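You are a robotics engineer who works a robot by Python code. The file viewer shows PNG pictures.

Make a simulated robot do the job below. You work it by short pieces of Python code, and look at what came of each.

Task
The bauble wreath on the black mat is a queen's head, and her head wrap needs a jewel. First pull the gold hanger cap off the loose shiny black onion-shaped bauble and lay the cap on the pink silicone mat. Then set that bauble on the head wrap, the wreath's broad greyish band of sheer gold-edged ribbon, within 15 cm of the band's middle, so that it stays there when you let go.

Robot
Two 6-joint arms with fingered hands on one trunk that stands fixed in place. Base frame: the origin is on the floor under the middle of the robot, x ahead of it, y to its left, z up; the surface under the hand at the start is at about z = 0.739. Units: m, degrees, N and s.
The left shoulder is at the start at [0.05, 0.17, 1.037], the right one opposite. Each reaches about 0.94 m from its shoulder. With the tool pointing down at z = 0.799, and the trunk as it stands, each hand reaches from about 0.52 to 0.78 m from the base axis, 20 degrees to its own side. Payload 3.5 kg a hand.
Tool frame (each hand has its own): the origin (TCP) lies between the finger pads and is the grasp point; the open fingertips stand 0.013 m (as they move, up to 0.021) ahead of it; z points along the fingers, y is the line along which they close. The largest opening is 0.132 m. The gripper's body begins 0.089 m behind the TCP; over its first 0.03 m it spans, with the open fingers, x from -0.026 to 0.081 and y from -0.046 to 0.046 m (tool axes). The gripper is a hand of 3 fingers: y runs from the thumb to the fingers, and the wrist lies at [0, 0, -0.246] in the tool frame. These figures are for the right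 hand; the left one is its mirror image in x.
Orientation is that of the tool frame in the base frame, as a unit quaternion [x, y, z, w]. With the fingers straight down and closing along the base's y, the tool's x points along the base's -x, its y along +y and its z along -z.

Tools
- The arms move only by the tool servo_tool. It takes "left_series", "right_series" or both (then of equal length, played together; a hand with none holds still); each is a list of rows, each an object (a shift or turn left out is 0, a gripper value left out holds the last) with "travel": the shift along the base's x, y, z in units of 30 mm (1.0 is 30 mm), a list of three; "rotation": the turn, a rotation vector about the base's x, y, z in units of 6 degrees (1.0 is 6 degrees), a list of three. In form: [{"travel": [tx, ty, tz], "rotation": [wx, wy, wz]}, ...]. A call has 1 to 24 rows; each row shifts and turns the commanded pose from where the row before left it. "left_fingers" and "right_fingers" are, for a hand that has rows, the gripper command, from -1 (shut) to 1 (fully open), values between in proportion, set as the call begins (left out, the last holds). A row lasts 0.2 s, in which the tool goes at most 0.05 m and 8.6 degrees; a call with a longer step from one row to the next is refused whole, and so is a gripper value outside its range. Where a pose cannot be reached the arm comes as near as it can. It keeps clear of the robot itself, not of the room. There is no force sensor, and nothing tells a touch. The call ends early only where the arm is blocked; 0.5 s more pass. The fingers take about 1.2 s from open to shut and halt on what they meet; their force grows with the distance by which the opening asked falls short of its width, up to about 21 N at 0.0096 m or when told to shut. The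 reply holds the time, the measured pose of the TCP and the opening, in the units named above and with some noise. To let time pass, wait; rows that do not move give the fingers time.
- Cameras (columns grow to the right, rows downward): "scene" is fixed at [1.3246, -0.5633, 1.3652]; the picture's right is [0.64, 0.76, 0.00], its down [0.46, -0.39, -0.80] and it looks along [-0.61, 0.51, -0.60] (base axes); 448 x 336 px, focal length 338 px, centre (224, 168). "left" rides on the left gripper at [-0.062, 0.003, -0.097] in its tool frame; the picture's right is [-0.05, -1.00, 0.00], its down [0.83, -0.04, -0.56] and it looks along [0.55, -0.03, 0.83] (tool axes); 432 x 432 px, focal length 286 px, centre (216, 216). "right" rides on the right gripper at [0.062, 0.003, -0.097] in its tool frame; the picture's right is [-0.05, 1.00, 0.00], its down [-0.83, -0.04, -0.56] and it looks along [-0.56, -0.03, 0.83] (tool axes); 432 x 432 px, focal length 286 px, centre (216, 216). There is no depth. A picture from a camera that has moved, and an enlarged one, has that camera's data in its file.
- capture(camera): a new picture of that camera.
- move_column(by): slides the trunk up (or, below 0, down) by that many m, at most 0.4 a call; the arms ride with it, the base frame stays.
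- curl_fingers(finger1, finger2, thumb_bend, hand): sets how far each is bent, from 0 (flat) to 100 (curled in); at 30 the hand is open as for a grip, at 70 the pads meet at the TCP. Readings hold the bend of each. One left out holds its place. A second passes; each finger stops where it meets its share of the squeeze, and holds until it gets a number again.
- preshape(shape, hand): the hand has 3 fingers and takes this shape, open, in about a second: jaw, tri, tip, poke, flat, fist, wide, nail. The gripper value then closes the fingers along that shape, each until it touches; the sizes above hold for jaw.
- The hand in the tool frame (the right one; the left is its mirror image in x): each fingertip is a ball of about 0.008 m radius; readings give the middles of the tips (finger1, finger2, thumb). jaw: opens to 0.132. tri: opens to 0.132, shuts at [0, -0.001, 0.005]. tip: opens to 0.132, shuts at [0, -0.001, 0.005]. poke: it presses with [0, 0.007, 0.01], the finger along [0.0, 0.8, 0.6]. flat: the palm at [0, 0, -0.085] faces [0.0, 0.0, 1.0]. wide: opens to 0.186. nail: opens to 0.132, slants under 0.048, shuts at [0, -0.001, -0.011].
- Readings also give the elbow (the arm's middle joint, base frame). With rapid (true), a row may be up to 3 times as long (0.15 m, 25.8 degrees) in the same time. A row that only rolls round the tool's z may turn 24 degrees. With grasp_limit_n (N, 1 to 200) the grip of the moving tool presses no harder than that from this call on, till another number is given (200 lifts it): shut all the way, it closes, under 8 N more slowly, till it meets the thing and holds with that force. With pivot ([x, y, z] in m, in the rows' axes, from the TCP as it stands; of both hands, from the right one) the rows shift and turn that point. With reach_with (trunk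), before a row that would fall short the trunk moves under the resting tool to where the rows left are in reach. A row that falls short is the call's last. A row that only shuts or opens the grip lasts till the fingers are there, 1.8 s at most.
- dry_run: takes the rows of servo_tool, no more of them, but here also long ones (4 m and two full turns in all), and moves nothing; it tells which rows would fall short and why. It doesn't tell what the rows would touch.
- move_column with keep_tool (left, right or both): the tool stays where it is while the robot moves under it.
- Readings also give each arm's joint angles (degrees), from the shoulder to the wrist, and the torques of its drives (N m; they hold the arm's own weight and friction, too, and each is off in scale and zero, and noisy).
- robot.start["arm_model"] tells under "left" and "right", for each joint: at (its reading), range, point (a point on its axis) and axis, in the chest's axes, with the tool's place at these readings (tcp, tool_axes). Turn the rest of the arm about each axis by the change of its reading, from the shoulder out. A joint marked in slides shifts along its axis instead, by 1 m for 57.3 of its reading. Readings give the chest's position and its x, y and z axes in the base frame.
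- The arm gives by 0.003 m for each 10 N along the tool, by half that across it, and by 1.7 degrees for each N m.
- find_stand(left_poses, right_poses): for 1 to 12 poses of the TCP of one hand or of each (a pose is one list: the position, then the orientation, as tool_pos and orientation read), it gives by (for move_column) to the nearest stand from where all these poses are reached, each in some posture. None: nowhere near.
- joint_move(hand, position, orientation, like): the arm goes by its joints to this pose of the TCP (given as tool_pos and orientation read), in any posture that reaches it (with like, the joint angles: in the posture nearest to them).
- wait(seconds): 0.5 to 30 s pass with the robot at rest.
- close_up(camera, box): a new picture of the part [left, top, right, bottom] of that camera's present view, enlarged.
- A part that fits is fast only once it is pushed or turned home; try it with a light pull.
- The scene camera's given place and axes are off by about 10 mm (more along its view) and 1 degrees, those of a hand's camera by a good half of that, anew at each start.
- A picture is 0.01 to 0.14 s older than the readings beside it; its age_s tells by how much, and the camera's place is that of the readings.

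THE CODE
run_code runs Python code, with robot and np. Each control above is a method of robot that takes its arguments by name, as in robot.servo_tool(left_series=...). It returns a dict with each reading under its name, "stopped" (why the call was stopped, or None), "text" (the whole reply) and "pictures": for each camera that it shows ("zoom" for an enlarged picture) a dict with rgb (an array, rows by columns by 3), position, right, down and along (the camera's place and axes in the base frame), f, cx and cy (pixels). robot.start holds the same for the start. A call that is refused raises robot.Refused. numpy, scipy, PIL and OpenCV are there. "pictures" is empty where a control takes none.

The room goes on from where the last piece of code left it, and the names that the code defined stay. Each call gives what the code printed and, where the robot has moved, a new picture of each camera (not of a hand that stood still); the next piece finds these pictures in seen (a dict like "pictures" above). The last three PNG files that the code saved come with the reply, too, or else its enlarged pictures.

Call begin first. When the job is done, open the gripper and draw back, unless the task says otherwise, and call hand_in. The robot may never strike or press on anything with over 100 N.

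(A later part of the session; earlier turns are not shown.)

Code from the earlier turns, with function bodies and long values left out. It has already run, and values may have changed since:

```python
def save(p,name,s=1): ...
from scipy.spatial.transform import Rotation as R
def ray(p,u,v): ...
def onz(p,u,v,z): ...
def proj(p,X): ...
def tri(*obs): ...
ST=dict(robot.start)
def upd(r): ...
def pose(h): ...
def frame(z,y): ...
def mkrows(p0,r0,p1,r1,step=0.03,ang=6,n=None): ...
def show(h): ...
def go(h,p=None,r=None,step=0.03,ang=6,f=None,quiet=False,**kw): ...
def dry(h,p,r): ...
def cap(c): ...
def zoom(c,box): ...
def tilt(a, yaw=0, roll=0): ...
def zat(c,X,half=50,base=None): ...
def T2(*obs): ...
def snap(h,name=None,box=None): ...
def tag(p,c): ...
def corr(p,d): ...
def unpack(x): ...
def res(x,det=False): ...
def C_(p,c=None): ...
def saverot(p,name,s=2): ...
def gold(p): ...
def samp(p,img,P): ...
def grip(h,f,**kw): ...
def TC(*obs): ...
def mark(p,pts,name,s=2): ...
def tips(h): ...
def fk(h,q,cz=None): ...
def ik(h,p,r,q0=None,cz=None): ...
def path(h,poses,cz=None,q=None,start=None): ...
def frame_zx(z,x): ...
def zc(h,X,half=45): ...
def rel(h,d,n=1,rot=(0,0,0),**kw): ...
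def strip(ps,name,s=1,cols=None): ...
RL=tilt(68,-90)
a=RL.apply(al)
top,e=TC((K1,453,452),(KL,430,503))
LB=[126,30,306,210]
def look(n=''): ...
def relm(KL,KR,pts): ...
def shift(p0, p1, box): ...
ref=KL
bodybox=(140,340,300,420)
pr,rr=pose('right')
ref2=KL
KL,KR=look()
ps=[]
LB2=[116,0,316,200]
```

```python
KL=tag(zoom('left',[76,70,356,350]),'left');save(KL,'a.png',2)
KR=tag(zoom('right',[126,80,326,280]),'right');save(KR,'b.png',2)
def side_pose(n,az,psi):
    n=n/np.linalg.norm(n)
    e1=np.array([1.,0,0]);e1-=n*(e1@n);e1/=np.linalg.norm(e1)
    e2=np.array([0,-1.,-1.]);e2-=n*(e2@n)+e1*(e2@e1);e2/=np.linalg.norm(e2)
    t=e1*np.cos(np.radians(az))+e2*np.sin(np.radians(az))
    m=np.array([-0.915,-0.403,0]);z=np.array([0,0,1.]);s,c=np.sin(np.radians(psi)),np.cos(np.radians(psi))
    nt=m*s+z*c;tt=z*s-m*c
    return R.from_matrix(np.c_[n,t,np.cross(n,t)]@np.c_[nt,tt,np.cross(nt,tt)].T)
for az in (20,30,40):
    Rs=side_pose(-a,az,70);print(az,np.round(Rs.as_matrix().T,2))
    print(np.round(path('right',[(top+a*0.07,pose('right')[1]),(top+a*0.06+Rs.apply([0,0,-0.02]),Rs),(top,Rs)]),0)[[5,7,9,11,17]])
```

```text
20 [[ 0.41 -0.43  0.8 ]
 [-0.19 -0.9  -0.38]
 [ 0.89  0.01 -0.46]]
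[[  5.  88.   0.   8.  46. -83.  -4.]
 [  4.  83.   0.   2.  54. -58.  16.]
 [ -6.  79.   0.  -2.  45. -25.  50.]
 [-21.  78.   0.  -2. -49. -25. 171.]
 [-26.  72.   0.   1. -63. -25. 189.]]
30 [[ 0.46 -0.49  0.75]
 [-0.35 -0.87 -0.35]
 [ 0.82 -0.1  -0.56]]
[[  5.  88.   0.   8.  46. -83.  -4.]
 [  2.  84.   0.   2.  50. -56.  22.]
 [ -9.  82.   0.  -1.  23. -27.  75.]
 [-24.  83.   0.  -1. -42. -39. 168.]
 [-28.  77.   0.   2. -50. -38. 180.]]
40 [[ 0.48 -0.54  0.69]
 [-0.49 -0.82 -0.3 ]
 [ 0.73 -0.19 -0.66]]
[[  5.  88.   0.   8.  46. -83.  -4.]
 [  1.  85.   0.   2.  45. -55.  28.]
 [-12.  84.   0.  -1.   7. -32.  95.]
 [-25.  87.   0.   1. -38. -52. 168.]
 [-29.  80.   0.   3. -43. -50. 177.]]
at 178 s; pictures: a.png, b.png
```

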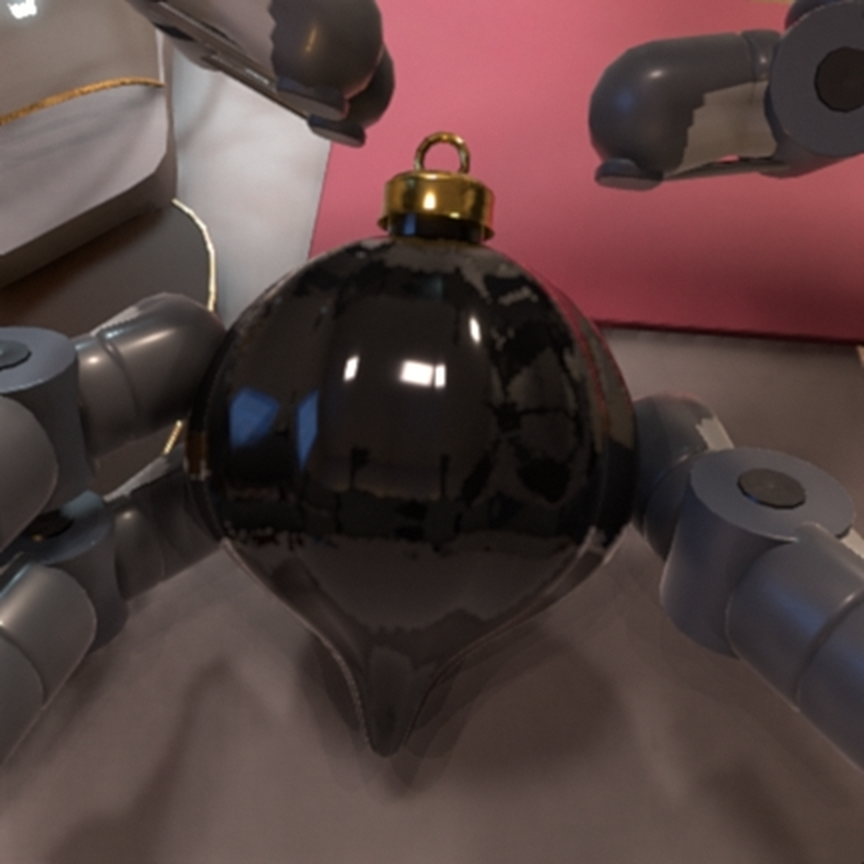

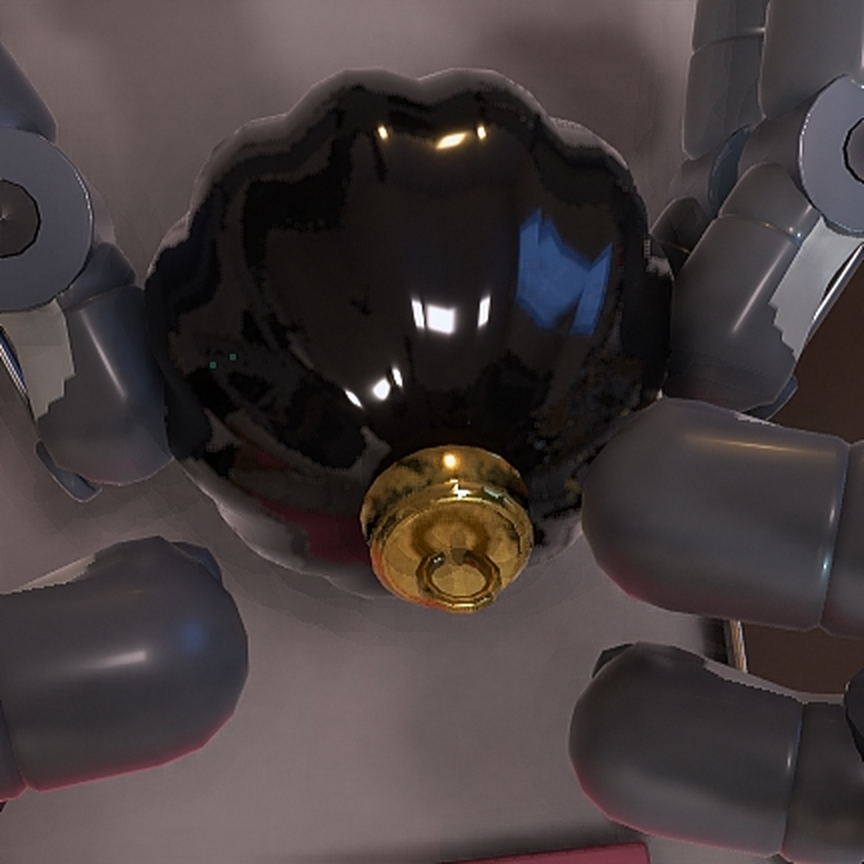

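```python
topM,e=TC((KL,441,181),(KR,452,547));print(topM,e)
cenM,e=TC((KL,412,452),(KR,408,335));print(cenM,e)
aM=topM-cenM;print(np.linalg.norm(aM));aM/=np.linalg.norm(aM);print(aM)
pl,rl=pose('left');topL=RL.inv().apply(topM-pl);aL=RL.inv().apply(aM);print(topL,aL)
def spheres(h,half):
    s=1 if h=='right' else -1;S=[]
    def cap_(p,q,r,n=4):
        for t in np.linspace(0,1,n): S.append(np.r_[np.array(p)*(1-t)+np.array(q)*t,r])
    for x,sg in ((0,-1),(0.012,1),(-0.012,1)):
        pip=0.04+0.55*half;dip=half+0.013
        cap_((x,sg*0.03,-0.085),(x,sg*pip,-0.042),0.012);cap_((x,sg*pip,-0.042),(x,sg*dip,-0.015),0.012,3);cap_((x,sg*dip,-0.015),(x,sg*half,0.005),0.009,3)
    for y in (-0.022,0,0.022): cap_((0,y,-0.105),(0,y*0.6,-0.14),0.03,3)
    cap_((0,0,-0.16),(0,0,-0.246),0.045);S.append(np.array([0,0,-0.246,0.06]))
    S.append(np.array([s*0.066,0,-0.106,0.022]));cap_((s*0.06,0,-0.11),(s*0.03,0,-0.14),0.012,3)
    return np.array(S)
def world(S,p,r): return np.c_[r.apply(S[:,:3])+p,S[:,3]]
def clear(A,B): return (np.linalg.norm(A[:,None,:3]-B[None,:,:3],axis=2)-A[:,None,3]-B[None,:,3]).min()
def side_pose(n,az,psi,fing):
    n=n/np.linalg.norm(n)
    e2=np.array([0,0,-1.]);e2-=n*(e2@n);e2/=np.linalg.norm(e2);e1=np.cross(e2,n)
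    t=e2*np.cos(np.radians(az))+e1*np.sin(np.radians(az))
    m=np.array([0.915*fing,-0.403,0]);z=np.array([0,0,1.]);s,c=np.sin(np.radians(psi)),np.cos(np.radians(psi))
    nt=m*s+z*c;tt=z*s-m*c
    return R.from_matrix(np.c_[n,t,np.cross(n,t)]@np.c_[nt,tt,np.cross(nt,tt)].T)
SL=spheres('left',0.034);SR=spheres('right',0.018)
for hd_ in (-90,-70,-50):
    Rl_=tilt(68,hd_);tp_=pl+Rl_.apply(topL);a_=Rl_.apply(aL)
    ql=ik('left',pl,Rl_)
    A=world(SL,pl,Rl_)
    for fing in (1,-1):
        for az in (-90,-70,-50,50,70,90,110):
            Rs=side_pose(-a_,az,68,fing);pr_=tp_-a_*0.002-Rs.apply([0.006*fing,0,0.005])
            q=path('right',[(pr_,Rs)])[-1];Bw=world(SR,pr_,Rs)
            if -0.5<q[3]<16 and abs(q[5])<115:
                print(hd_,round(ql[3],1),fing,az,np.round(Rs.as_matrix()[:,2],2),np.round(q,0),'clr',round(clear(A,Bw),3),'table',round((Bw[:,2]-Bw[:,3]).min()-0.739,3))
```

```text
[0.6399 0.0109 0.7958] [0.0005199174963048261, 0.0005199174963049316]
[0.642  0.0413 0.7748] [0.00018940019478123609, 0.00018940019478123508]
0.03700034167220395
[-0.0561 -0.8221  0.5665]
[-0.0334 -0.0003  0.0189] [-0.8333 -0.0561  0.55  ]
-90 11.6 1 50 [ 0.71 -0.08 -0.7 ] [-25.  82.   0.   2. -32. -46.  43.] clr 0.012 table 0.034
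-90 11.6 1 70 [ 0.88  0.07 -0.47] [-23.  73.   0.   0. -54. -21.  56.] clr 0.015 table 0.023
-90 11.6 1 90 [ 0.95  0.24 -0.21] [-18.  63.   0.  -0.  14.  15. -21.] clr 0.021 table 0.006
-90 11.6 1 110 [0.9  0.43 0.05] [ -11.   56.    0.    2.  157.  -40. -176.] clr 0.023 table -0.015
-90 11.6 -1 50 [ 0.71 -0.08 -0.7 ] [-26.  82.   0.   3. -31. -46. 175.] clr 0.017 table 0.035
-90 11.6 -1 70 [ 0.88  0.07 -0.47] [-24.  73.   0.   0. -53. -21. 188.] clr 0.022 table 0.032
-90 11.6 -1 90 [ 0.95  0.24 -0.21] [-19.  64.   0.  -0. 196. -15. -71.] clr 0.027 table 0.022
-90 11.6 -1 110 [0.9  0.43 0.05] [-11.  56.   0.   2. 157. -39. -44.] clr 0.023 table -0.011
-70 7.3 1 50 [ 0.69  0.17 -0.7 ] [-18.  82.   0.   2.  -5. -36.   3.] clr 0.012 table 0.034
-70 7.3 1 70 [ 0.8   0.37 -0.47] [-12.  73.   0.   0.  42. -16. -52.] clr 0.015 table 0.023
-70 7.3 1 90 [ 0.81  0.55 -0.21] [  -6.   65.    0.    1.  110.  -30. -128.] clr 0.021 table 0.006
-70 7.3 1 110 [0.7  0.71 0.05] [  -0.   59.    0.    4.  120.  -55. -147.] clr 0.023 table -0.015
-70 7.3 -1 50 [ 0.69  0.17 -0.7 ] [-18.  82.   0.   2.  -5. -37. 136.] clr 0.017 table 0.035
-70 7.3 -1 70 [ 0.8   0.37 -0.47] [-13.  74.   0.   0.  40. -16.  83.] clr 0.022 table 0.032
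-70 7.3 -1 90 [ 0.81  0.55 -0.21] [ -6.  65.   0.   1. 110. -30.   5.] clr 0.027 table 0.022
-70 7.3 -1 110 [0.7  0.71 0.05] [ -1.  59.   0.   4. 120. -54. -14.] clr 0.023 table -0.011
-50 3.3 1 50 [ 0.59  0.4  -0.7 ] [-10.  82.   0.   3.  25. -42. -40.] clr 0.012 table 0.034
-50 3.3 1 70 [ 0.63  0.62 -0.47] [ -4.  75.   0.   3.  64. -40. -84.] clr 0.015 table 0.023
-50 3.3 1 90 [ 0.57  0.8  -0.21] [   2.   68.    0.    5.   90.  -54. -117.] clr 0.021 table 0.006
-50 3.3 1 110 [0.42 0.91 0.05] [   5.   63.    0.    9.  102.  -74. -134.] clr 0.023 table -0.015
-50 3.3 -1 50 [ 0.59  0.4  -0.7 ] [-11.  82.   0.   3.  24. -42.  94.] clr 0.017 table 0.035
-50 3.3 -1 70 [ 0.63  0.62 -0.47] [ -4.  75.   0.   3.  63. -40.  49.] clr 0.022 table 0.032
-50 3.3 -1 90 [ 0.57  0.8  -0.21] [  1.  68.   0.   5.  90. -54.  16.] clr 0.027 table 0.022
-50 3.3 -1 110 [0.42 0.91 0.05] [  5.  64.   0.   8. 102. -73.  -1.] clr 0.023 table -0.011
at 178 s; pictures: none, as the robot has not moved
```

```python
o_,d_=ray(C_(KL),386/2,755/2);w=topM-o_;b_=w@d_;tt=b_+np.sqrt(b_**2-(w@w-0.0786**2));tt2=b_-np.sqrt(b_**2-(w@w-0.0786**2))
for t_ in (tt,tt2):
    ax_=topM-(o_+t_*d_);ax_/=np.linalg.norm(ax_);print(ax_,RL.inv().apply(ax_),o_+t_*d_)
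aL=np.array([-np.sin(np.radians(63)),-0.05,np.cos(np.radians(63))]);aL/=np.linalg.norm(aL)
RL2=tilt(68,-55);PL2=np.array([0.645,0.04,0.7732])
a2=RL2.apply(aL);top2=PL2+RL2.apply(topL)
Rs=side_pose(-a2,55,68,-1);G=top2-a2*0.002-Rs.apply([-0.006,0,0.005])
pr,rr=pose('right')
way=[(pr+a*0.05,rr),(G+a2*0.05+[0,0,0.02],Rs),(G+a2*0.03,Rs),(G,Rs)]
print(np.round(path('right',way),0)[[5,7,9,11,17,23]])
```

```text
[-0.0473 -0.8086  0.5864] [-0.8466 -0.0473  0.53  ] [0.6437 0.0744 0.7497]
[-0.0373 -0.997  -0.0685] [-0.3099 -0.0373  0.95  ] [0.6429 0.0892 0.8012]
[[  3.  86.   0.   7.  46. -82.  -4.]
 [  2.  85.   0.   5.  48. -67.  19.]
 [ -2.  86.   0.   3.  42. -51.  49.]
 [ -8.  87.   0.   3.  21. -41.  93.]
 [-10.  83.   0.   3.  21. -36.  93.]
 [-13.  81.   0.   2.  19. -33.  96.]]
at 178 s; pictures: none, as the robot has not moved
```

```python
aL=np.array([-np.sin(np.radians(59)),-0.05,np.cos(np.radians(59))]);aL/=np.linalg.norm(aL)
PL2=np.array([0.645,0.04,0.772])
a2=RL2.apply(aL);top2=PL2+RL2.apply(topL)
Rs=side_pose(-a2,55,68,-1);G=top2-a2*0.002-Rs.apply([-0.006,0,0.005])
go('right',pr+a*0.06+[0,0,0.01],rr,step=0.015)
upd(robot.preshape(shape='jaw',hand='right'));grip('right',-0.6,grasp_limit_n=25)
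go('left',pl+[0,0,0.006],RL,step=0.006)
go('left',PL2+[0,0,0.006],RL2,ang=4)
go('left',PL2,RL2,step=0.004)
A=world(SL,PL2,RL2);p0,r0=pose('right');p1=G+a2*0.05+[0,0,0.02]
rv=(Rs*r0.inv()).as_rotvec()
cl=[round(clear(A,world(SR,p0+(p1-p0)*t,R.from_rotvec(rv*t)*r0)),3) for t in np.linspace(0,1,8)];print(cl)
print(np.round(path('right',[(p1,Rs),(G+a2*0.03,Rs),(G,Rs)]),0)[[1,3,5,11,17]])
if min(cl)>0.01:
    go('right',p1,Rs,step=0.015,ang=6)
    go('right',G+a2*0.025,Rs,step=0.012)
LB=[116,10,316,210]
def look():
    KL=tag(zoom('left',LB),'left');KR=tag(zoom('right',[116,100,336,320]),'right')
    save(KL,'a.png',2);save(KR,'b.png',2);return KL,KR
KL,KR=look()
```

```text
right pos [ 0.6353 -0.0353  0.8489] z [ 0.1465  0.7071 -0.6918] y [ 0.989  -0.1194  0.0874] open 0.0265 joints [4.2, 88.2, 0.0, 7.5, 46.1, -83.5, -3.1] chest z 1.0369
  err [ 0.0016 -0.0006 -0.0002] 0.22854588531574266
right -0.6 open 0.026 bend [63.0, 63.0, 62.0] tips [[0.0118, 0.0194, 0.0048], [-0.0122, 0.0187, 0.0047], [0.0001, -0.021, 0.002]]
left pos [0.6401 0.0404 0.7801] z [-0.0008 -0.9267 -0.3759] y [ 1.     -0.0012  0.0008] open 0.0494 joints [9.5, 74.7, 0.0, 11.5, 66.2, -92.8, -17.8] chest z 1.0369
  err [-0.0001 -0.0005  0.0022] 0.11422424293945128
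left pos [0.6451 0.0409 0.7773] z [ 0.5351 -0.7557 -0.3776] y [0.8172 0.5763 0.0046] open 0.0494 joints [7.0, 70.4, 0.0, 4.3, 75.6, -57.3, -10.1] chest z 1.0369
  err [ 0.0001  0.0009 -0.0007] 0.37383598441912536
left pos [0.6448 0.041  0.7705] z [ 0.533  -0.7582 -0.3756] y [ 0.8168  0.5769 -0.0056] open 0.0494 joints [7.0, 69.7, 0.0, 4.4, 76.1, -57.4, -10.3] chest z 1.0369
  err [-0.0002  0.001  -0.0015] 0.39986970721046217
[np.float64(0.066), np.float64(0.067), np.float64(0.068), np.float64(0.071), np.float64(0.074), np.float64(0.076), np.float64(0.073), np.float64(0.074)]
[[  3.  86.   0.   5.  49. -69.  20.]
 [ -1.  86.   0.   4.  44. -54.  50.]
 [ -7.  87.   0.   3.  26. -43.  91.]
 [ -9.  83.   0.   3.  26. -38.  90.]
 [-11.  81.   0.   3.  25. -35.  93.]]
right pos [ 0.6813 -0.0214  0.851 ] z [ 0.6605  0.3746 -0.6508] y [ 0.0714 -0.8941 -0.4422] open 0.0264 joints [-6.8, 86.9, 0.0, 3.0, 25.7, -42.7, 90.8] chest z 1.0369
  err [-0.0019 -0.0006 -0.0007] 0.27402287055871216
right pos [ 0.6736 -0.0044  0.8158] z [ 0.6608  0.3773 -0.6488] y [ 0.0761 -0.8937 -0.4422] open 0.0264 joints [-9.0, 82.6, 0.0, 2.8, 25.8, -37.9, 90.8] chest z 1.0369
  err [ 0.0008 -0.0006 -0.0009] 0.1886569725580574
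at 191 s; pictures: scene, right, left, a.png, b.png
```

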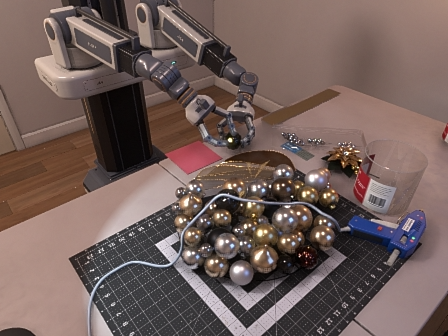

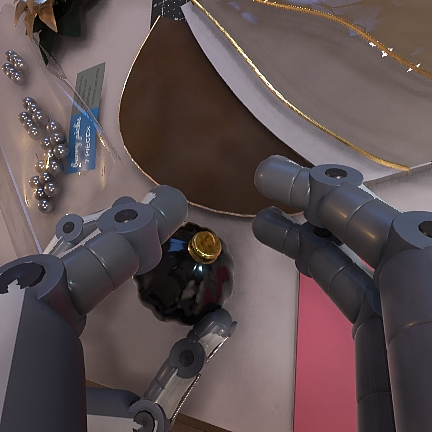

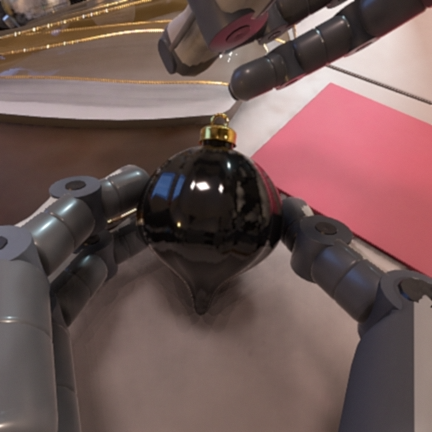

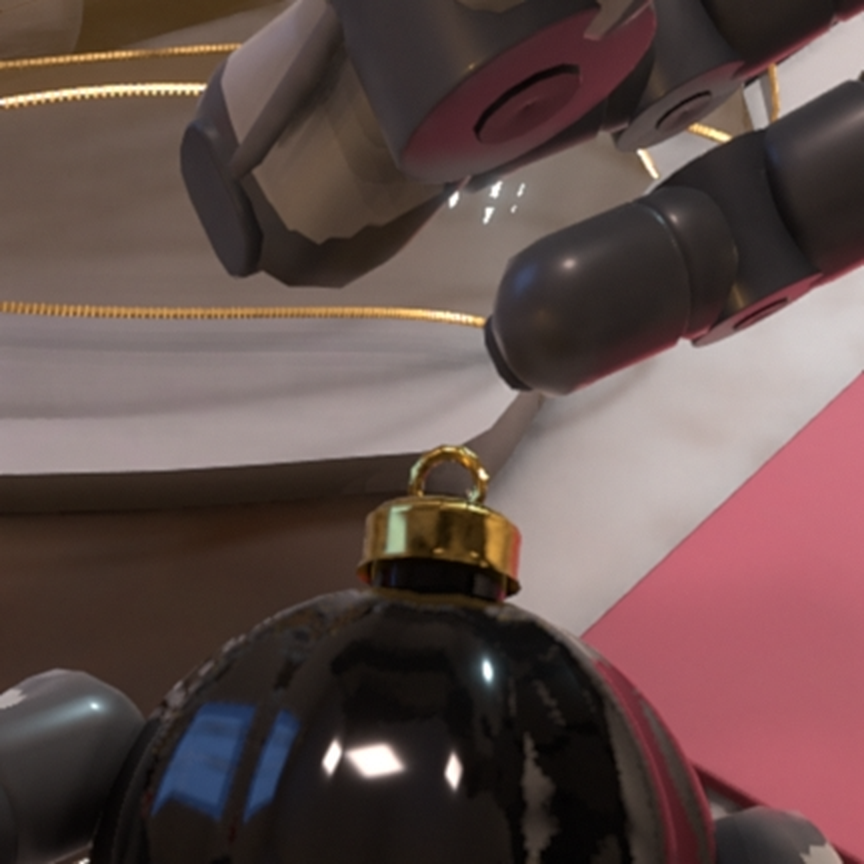

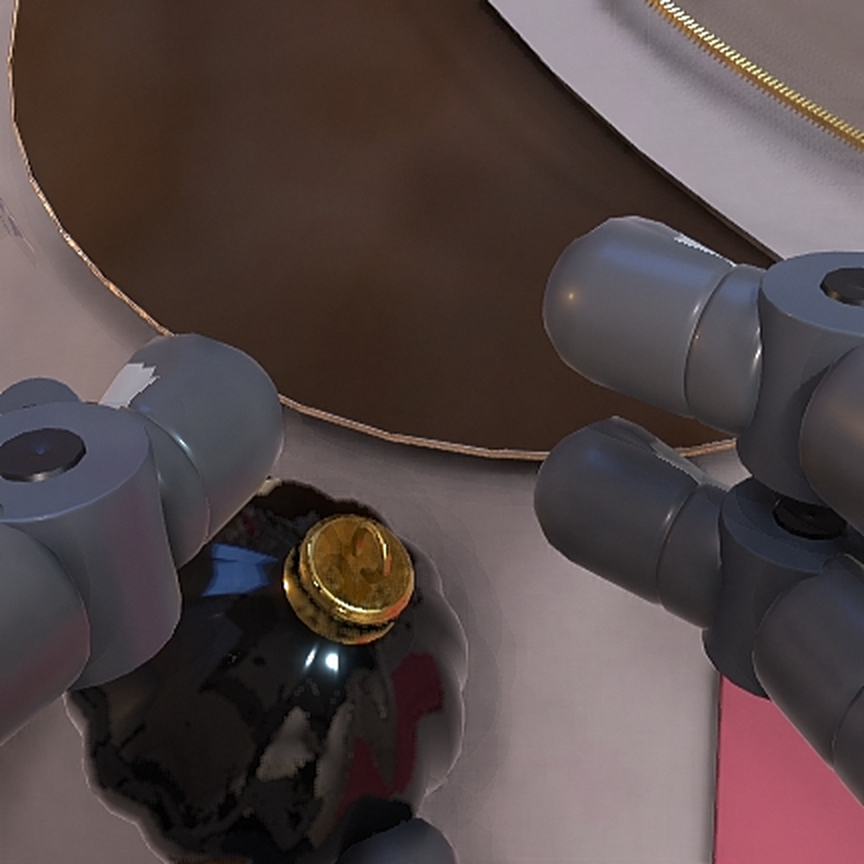

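```python
def relm2(KL,KR,pts):
    out={}
    for k,(l,r) in pts.items():
        X,e=TC((KL,*l),(KR,*r)); out[k]=X; 
        print(k,'res',round(e[0]*1000,1),end='; ')
    print()
    n=-a2;Lw=Rs.apply([-0.403,0.915,0]);Lw-=n*(Lw@n);Lw/=np.linalg.norm(Lw);t=np.cross(n,Lw)
    if t@Rs.apply([0,0,1])<0:t=-t
    global FR; FR=np.array([Lw,t,n])
    for k in out: print(k,'l,t,n',np.round(1000*FR@(out[k]-out['top']),1),' tool',np.round(1000*Rs.inv().apply(out[k]-out['top']),1))
    return out
o=relm2(KL,KR,{'top':((443,515),(357,562)),'rim':((439,586),(342,590)),'f2':((567,317),(603,487)),'th':((320,175),(203,412)),'ring':((449,452),(376,543))})
pr,rr=pose('right');print([np.round(1000*rr.inv().apply(o[k]-pr),1) for k in ('f2','th')],ST['right_fingertips'])
print(np.round(FR@Rs.as_matrix(),3))
```

```text
top res 0.4; rim res 0.2; f2 res 1.2; th res 1.1; ring res 0.1; 
top l,t,n [0. 0. 0.]  tool [0. 0. 0.]
rim l,t,n [ 0.2 -0.4  7. ]  tool [-6.2 -2.5  2.3]
f2 l,t,n [ 19.7   1.2 -27.7]  tool [16.  28.6 -9.3]
th l,t,n [-23.8  -1.1 -21.4]  tool [ 27.4 -14.   -9.1]
ring l,t,n [ 0.3 -0.1 -6.1]  tool [ 5.1  2.6 -2.4]
[array([-11.3,  21.4,   5.8]), array([  0.1, -21.1,   6.1])] [[0.0118, 0.0212, 0.005], [-0.0122, 0.0208, 0.0043], [-0.0002, -0.0227, 0.0042]]
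[[-0.403  0.915 -0.   ]
 [ 0.343  0.151  0.927]
 [-0.849 -0.374  0.375]]
at 191 s; pictures: none, as the robot has not moved
```

```python
rel('right',np.array([0.002,0.001,0.022])@FR,n=4);show('right')
LB=[126,40,306,220]
KL,KR=look()
```

```text
right pos [0.6647 0.0096 0.8017] z [ 0.6608  0.3773 -0.6488] y [ 0.0761 -0.8937 -0.4422] open 0.0264 joints [-10.9, 80.7, 0.0, 2.6, 24.8, -35.4, 92.4] chest z 1.0369
at 192 s; pictures: scene, right, a.png, b.png
```

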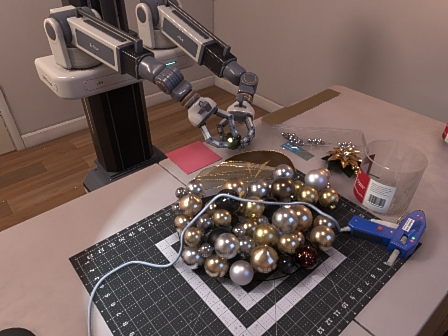

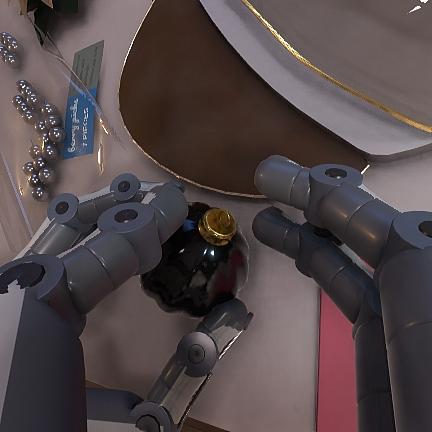

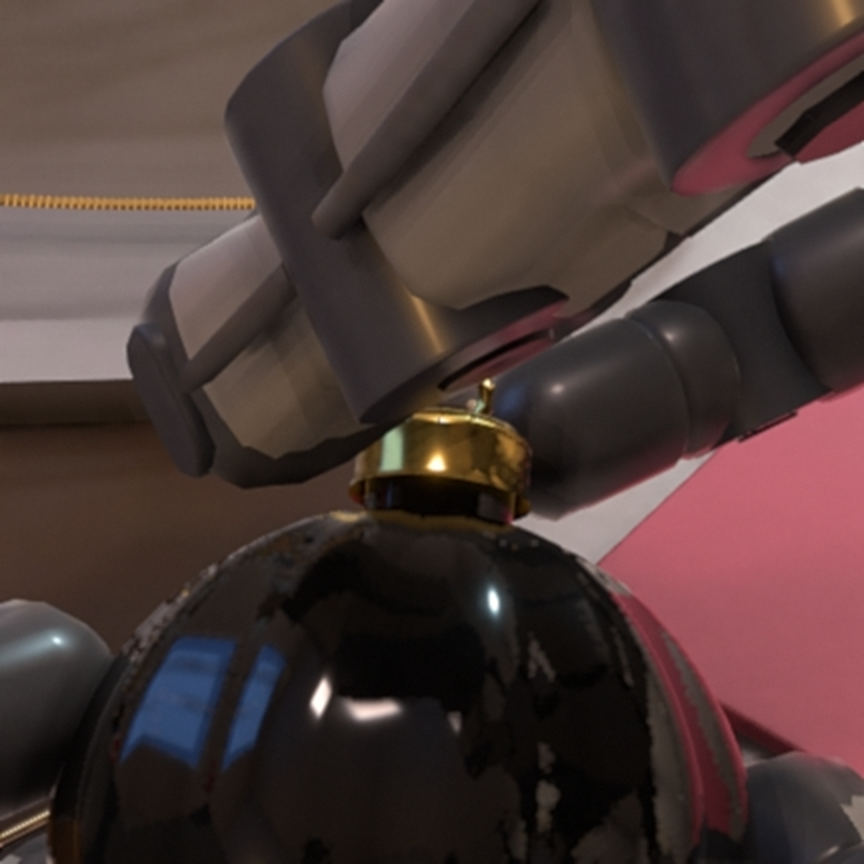

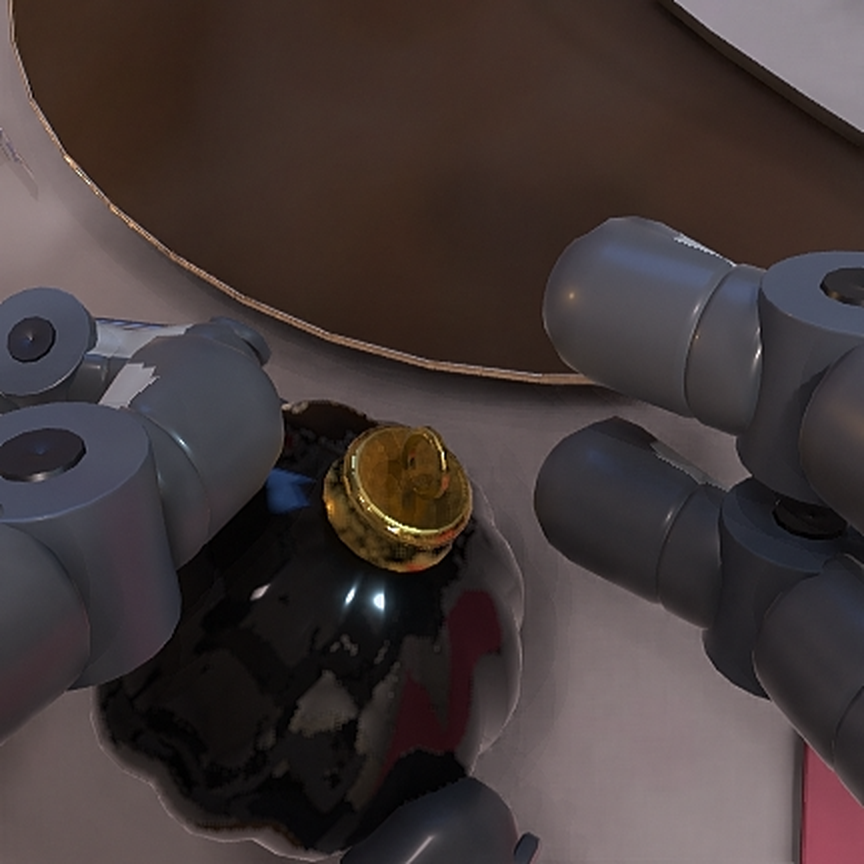

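```python
o=relm2(KL,KR,{'top':((444,428),(409,478)),'f2':((566,434),(603,487)),'th':((278,360),(203,412))})
def predict(o,ysep=0.028):
    y=Rs.apply([0,1,0]);d=((o['f2']-o['th'])@y-ysep)/2
    f=FR@(o['f2']-y*d-o['top']);t=FR@(o['th']+y*d-Rs.apply([0,0,0.001])-o['top']);print('at closure',np.round(f*1000,1),np.round(t*1000,1));return (f+t)/2
mid=predict(o)
```

```text
top res 1.0; f2 res 2.2; th res 1.6; 
top l,t,n [0. 0. 0.]  tool [0. 0. 0.]
f2 l,t,n [20.9  1.6 -5.7]  tool [-3.  21.5 -0.7]
th l,t,n [-22.7  -0.1   0.7]  tool [  8.5 -21.    0.2]
at closure [14.2  0.5 -3. ] [-16.    0.1  -2.4]
at 192 s; pictures: none, as the robot has not moved
```

```python
ref3=KL;bodybox=(60,290,330,420)
rel('right',np.array([0.0009,0.0,0.005])@FR,n=2);show('right')
ps=[zoom('left',LB)];print(shift(ref3,ps[-1],bodybox))
grip('right',-0.79); ps.append(zoom('left',LB)); print(shift(ref3,ps[-1],bodybox))
strip(ps,'c.png',1.5)
KL,KR=look()
```

```text
right pos [0.6625 0.0121 0.7981] z [ 0.6591  0.3784 -0.6499] y [ 0.0775 -0.8938 -0.4418] open 0.0264 joints [-11.3, 80.3, 0.0, 2.5, 24.8, -34.8, 92.5] chest z 1.0369
(0, 1, 0.87)
right -0.79 open 0.013 bend [66.0, 66.0, 66.0] tips [[0.0121, 0.0135, 0.0049], [-0.0125, 0.0139, 0.0048], [0.0, -0.0151, 0.0038]]
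(4, -1, 0.87)
at 194 s; pictures: scene, right, c.png, a.png, b.png
```

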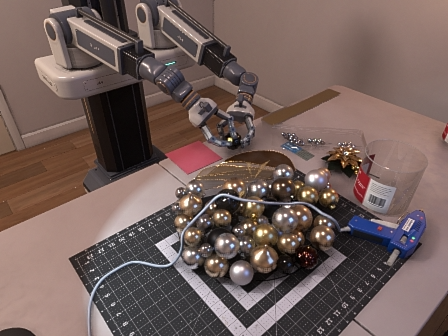

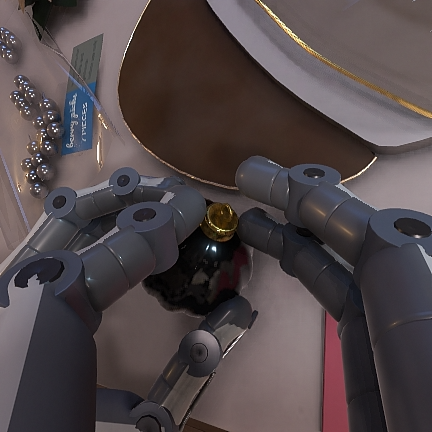

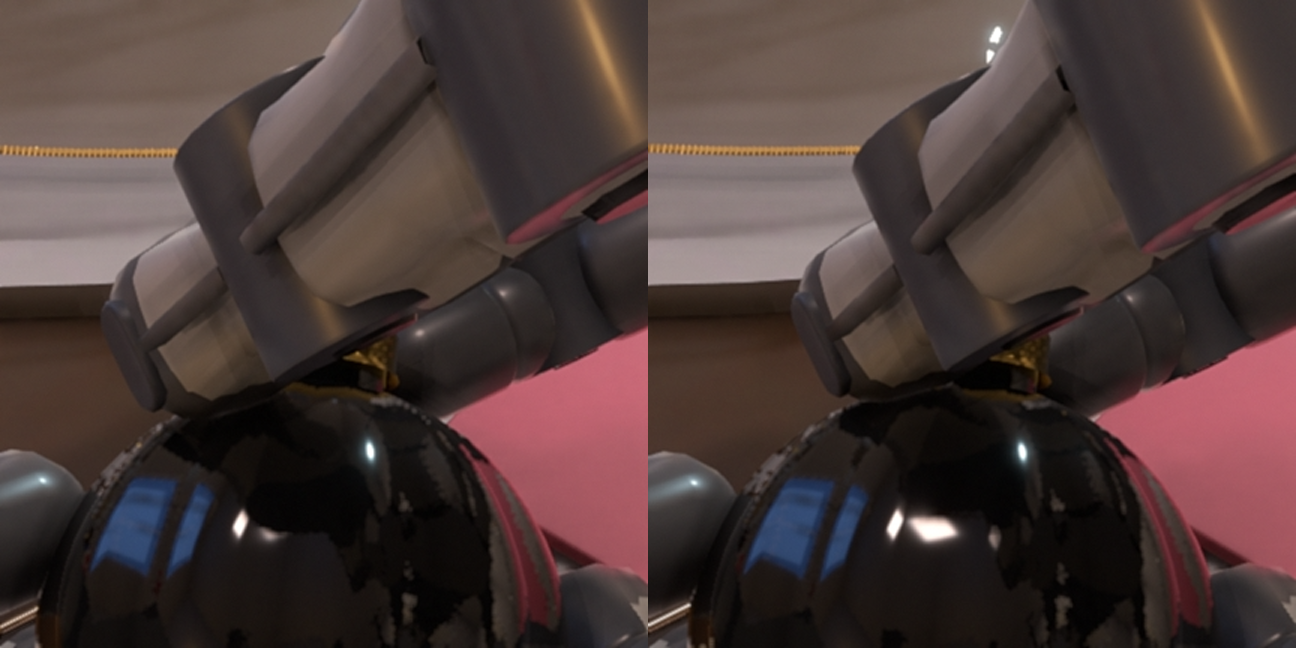

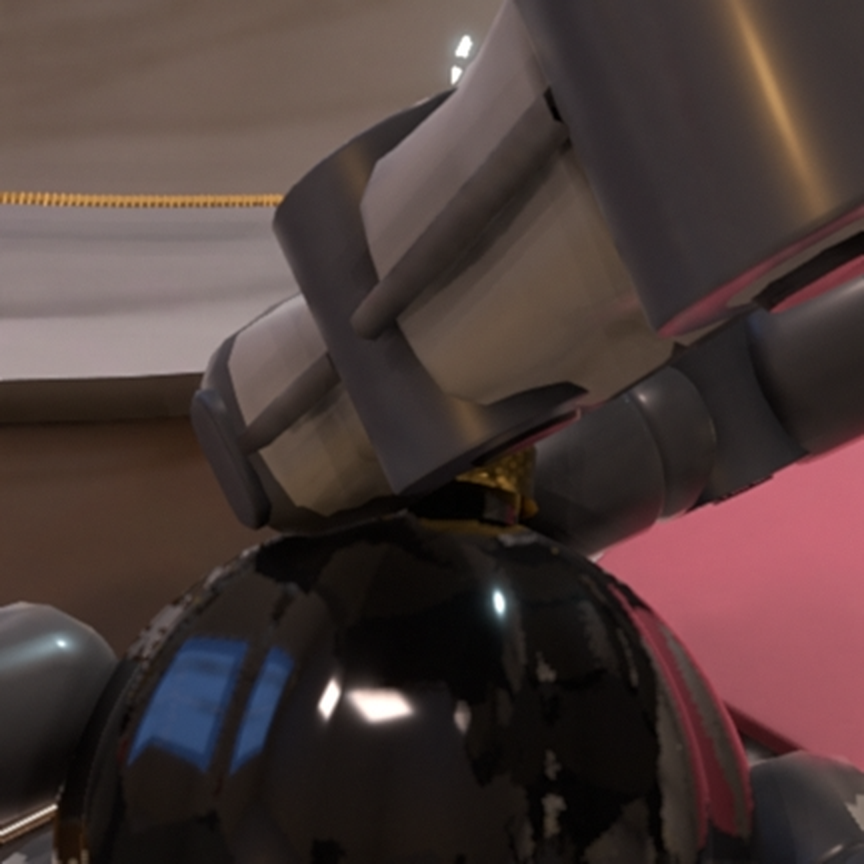

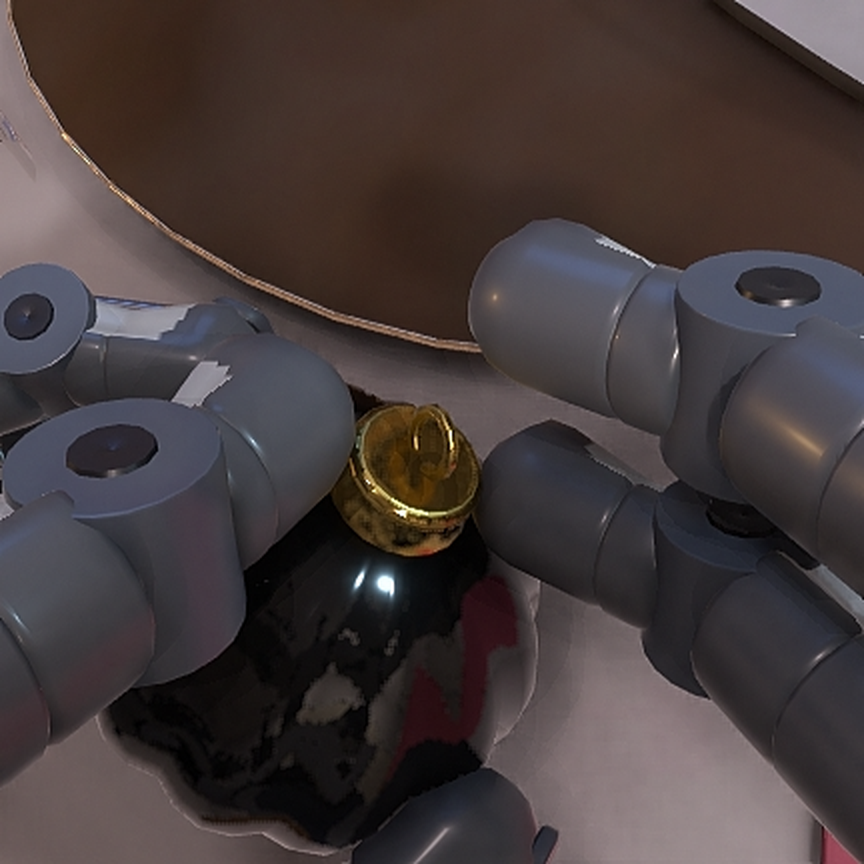

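```python
ref3=KL;RB=[160,150,290,280]
ps=[zoom('right',RB)]
for f in (-0.86,-0.92):
    grip('right',f); ps.append(zoom('right',RB)); s=shift(ref3,zoom('left',LB),bodybox);print(s,ST['left_opening'],ST['right_joint torques'])
    if abs(s[1])>7 or abs(s[0])>8: break
strip(ps,'c.png',1.2)
KL,KR=look()
```

```text
right -0.86 open 0.011 bend [70.0, 67.0, 67.0] tips [[0.0121, 0.0093, 0.0041], [-0.012, 0.0136, 0.0049], [0.0004, -0.0132, 0.0027]]
(1, -1, 0.98) 0.0491 [-0.71, 11.49, 0.68, -6.26, -0.15, 0.37, 0.02]
right -0.92 open 0.0111 bend [70.0, 67.0, 66.0] tips [[0.0121, 0.0093, 0.0041], [-0.012, 0.0136, 0.0049], [0.0004, -0.0132, 0.0027]]
(1, -1, 0.98) 0.0491 [-1.12, 11.74, 0.93, -5.39, -0.12, 0.38, 0.05]
at 195 s; pictures: scene, c.png, a.png, b.png
```

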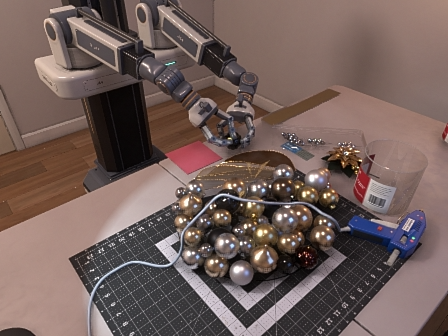

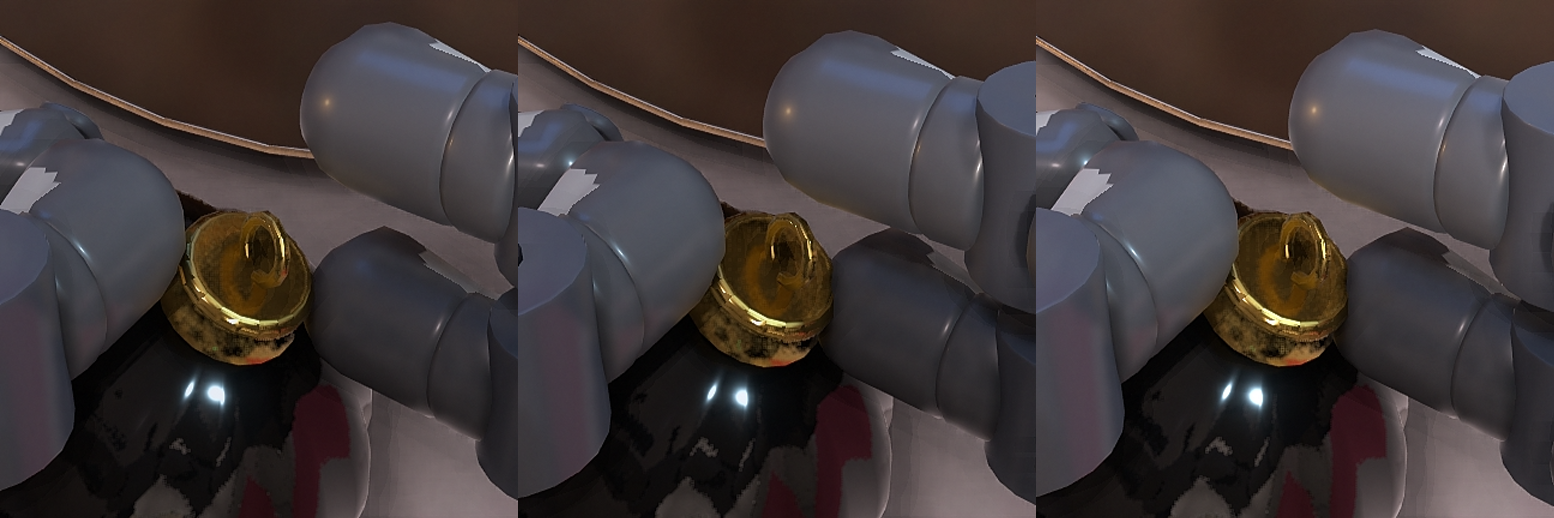

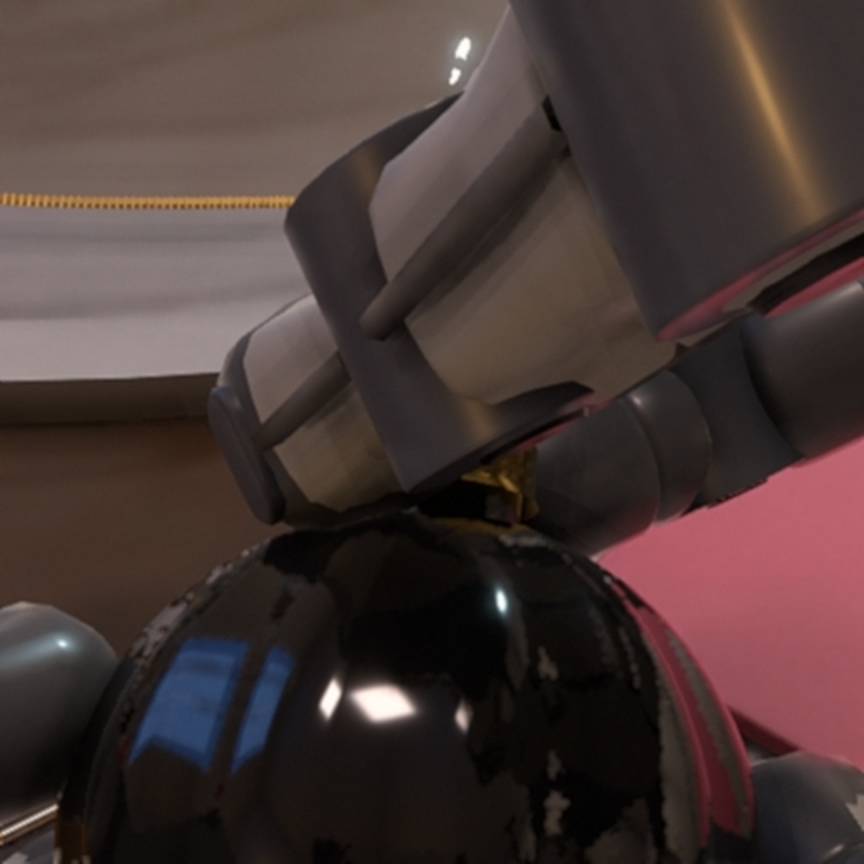

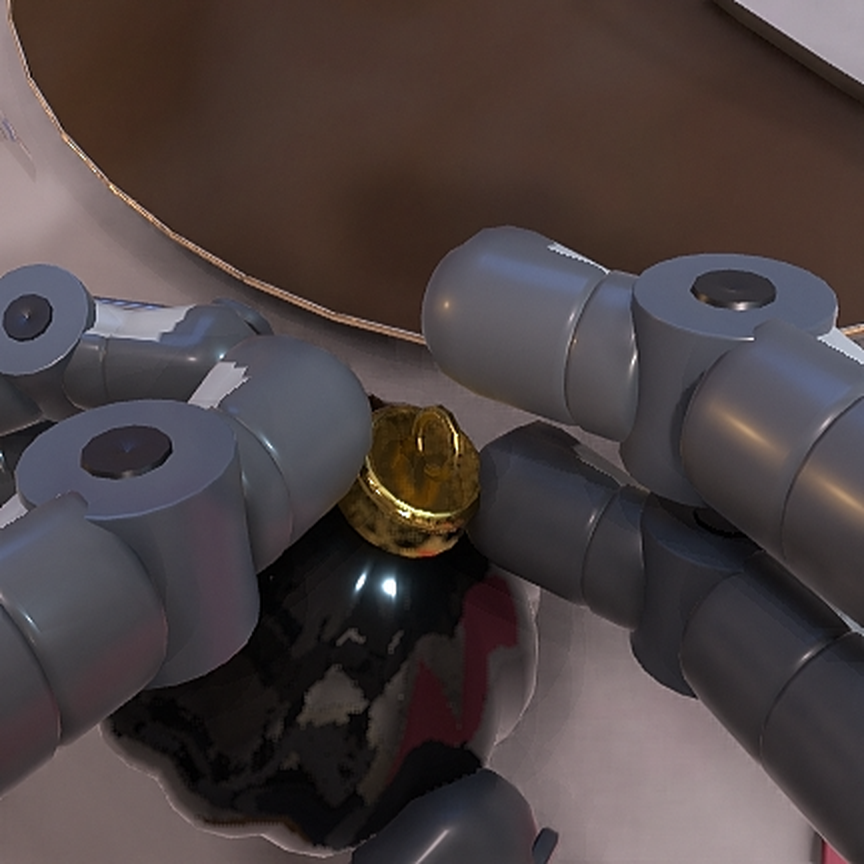

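```python
ps=[zoom('right',RB)]
for f in (-0.98,-1):
    grip('right',f); ps.append(zoom('right',RB)); s=shift(ref3,zoom('left',LB),bodybox);print(s,ST['left_opening'],ST['right_joint torques'])
    if abs(s[1])>7 or abs(s[0])>8: break
strip(ps,'c.png',1.2)
KL,KR=look()
```

```text
right -0.98 open 0.0089 bend [72.0, 67.0, 67.0] tips [[0.0115, 0.0052, 0.002], [-0.0121, 0.0122, 0.0057], [0.0006, -0.0117, 0.0031]]
(1, -1, 0.96) 0.0491 [-0.32, 11.52, 0.62, -6.01, -0.15, 0.37, 0.02]
right -1 open 0.0083 bend [72.0, 68.0, 67.0] tips [[0.0119, 0.0045, 0.0037], [-0.0121, 0.0122, 0.0057], [0.0006, -0.0117, 0.0031]]
(1, -1, 0.96) 0.0491 [-0.4, 11.48, 0.52, -5.34, -0.11, 0.4, 0.01]
at 196 s; pictures: scene, c.png, a.png, b.png
```

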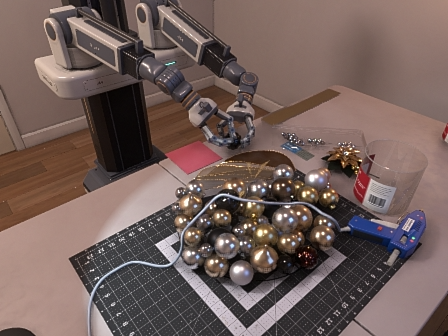

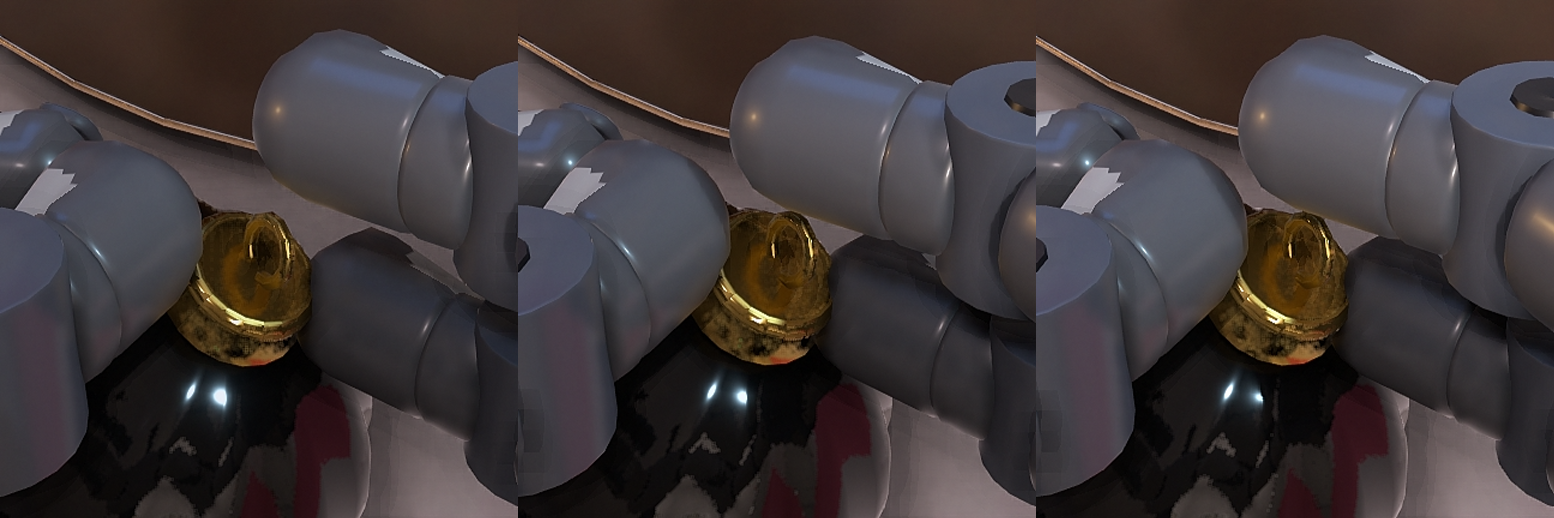

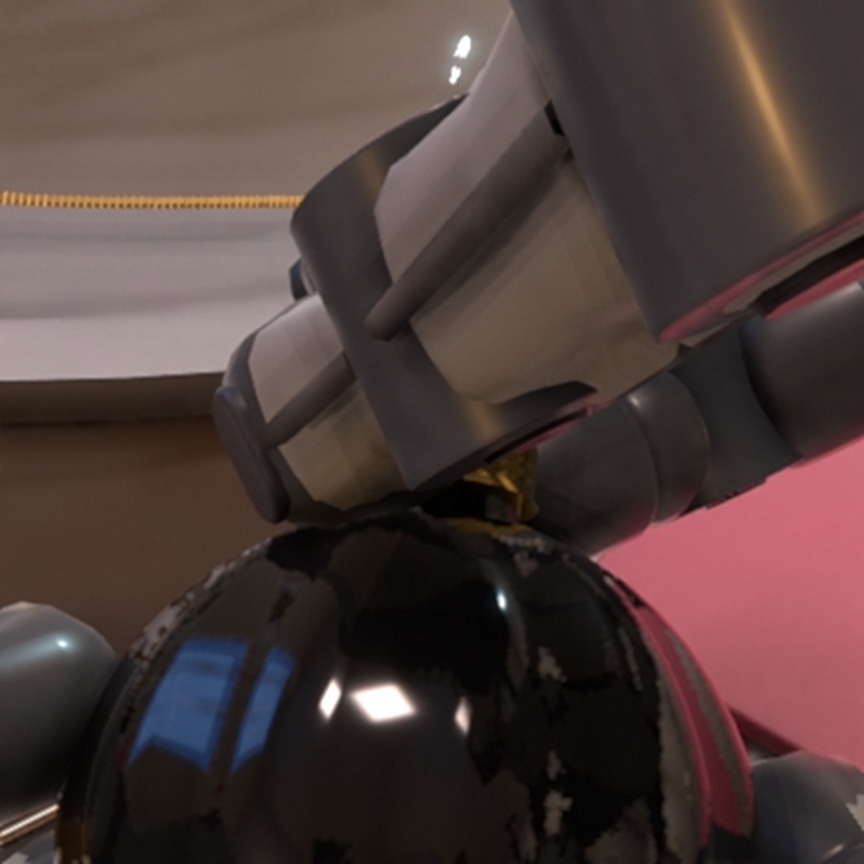

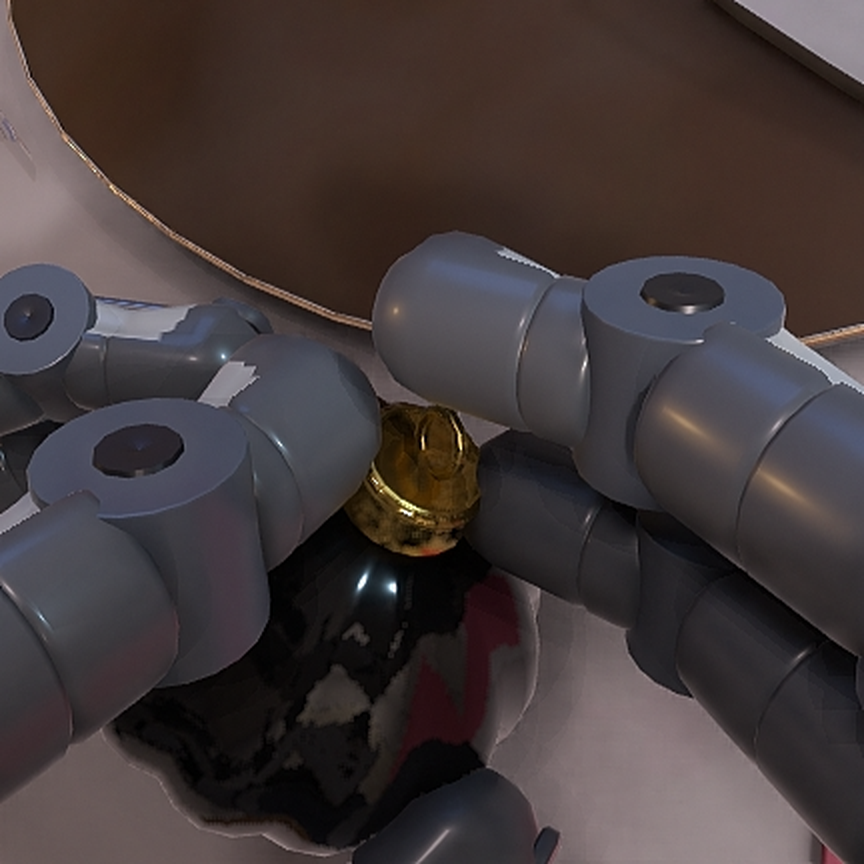

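```python
rel('right',a2*0.007,n=1);show('right');print(ST['right_fingertips'],ST['left_fingertips'],ST['right_joint torques'])
print(shift(ref3,zoom('left',LB),bodybox))
KL,KR=look()
```

```text
right pos [0.6654 0.0079 0.802 ] z [ 0.6608  0.3773 -0.6488] y [ 0.0761 -0.8937 -0.4422] open 0.0083 joints [-10.7, 80.9, 0.0, 2.6, 25.0, -35.6, 92.1] chest z 1.0369
[[0.0119, 0.0045, 0.0037], [-0.0121, 0.0122, 0.0057], [0.0006, -0.0117, 0.0031]] [[-0.0124, 0.0331, 0.0034], [0.0121, 0.0321, 0.0041], [-0.0001, -0.0335, 0.0044]] [-1.13, 12.58, 0.59, -4.92, -0.03, 0.74, 0.07]
(1, -1, 0.92)
at 197 s; pictures: scene, right, a.png, b.png
```

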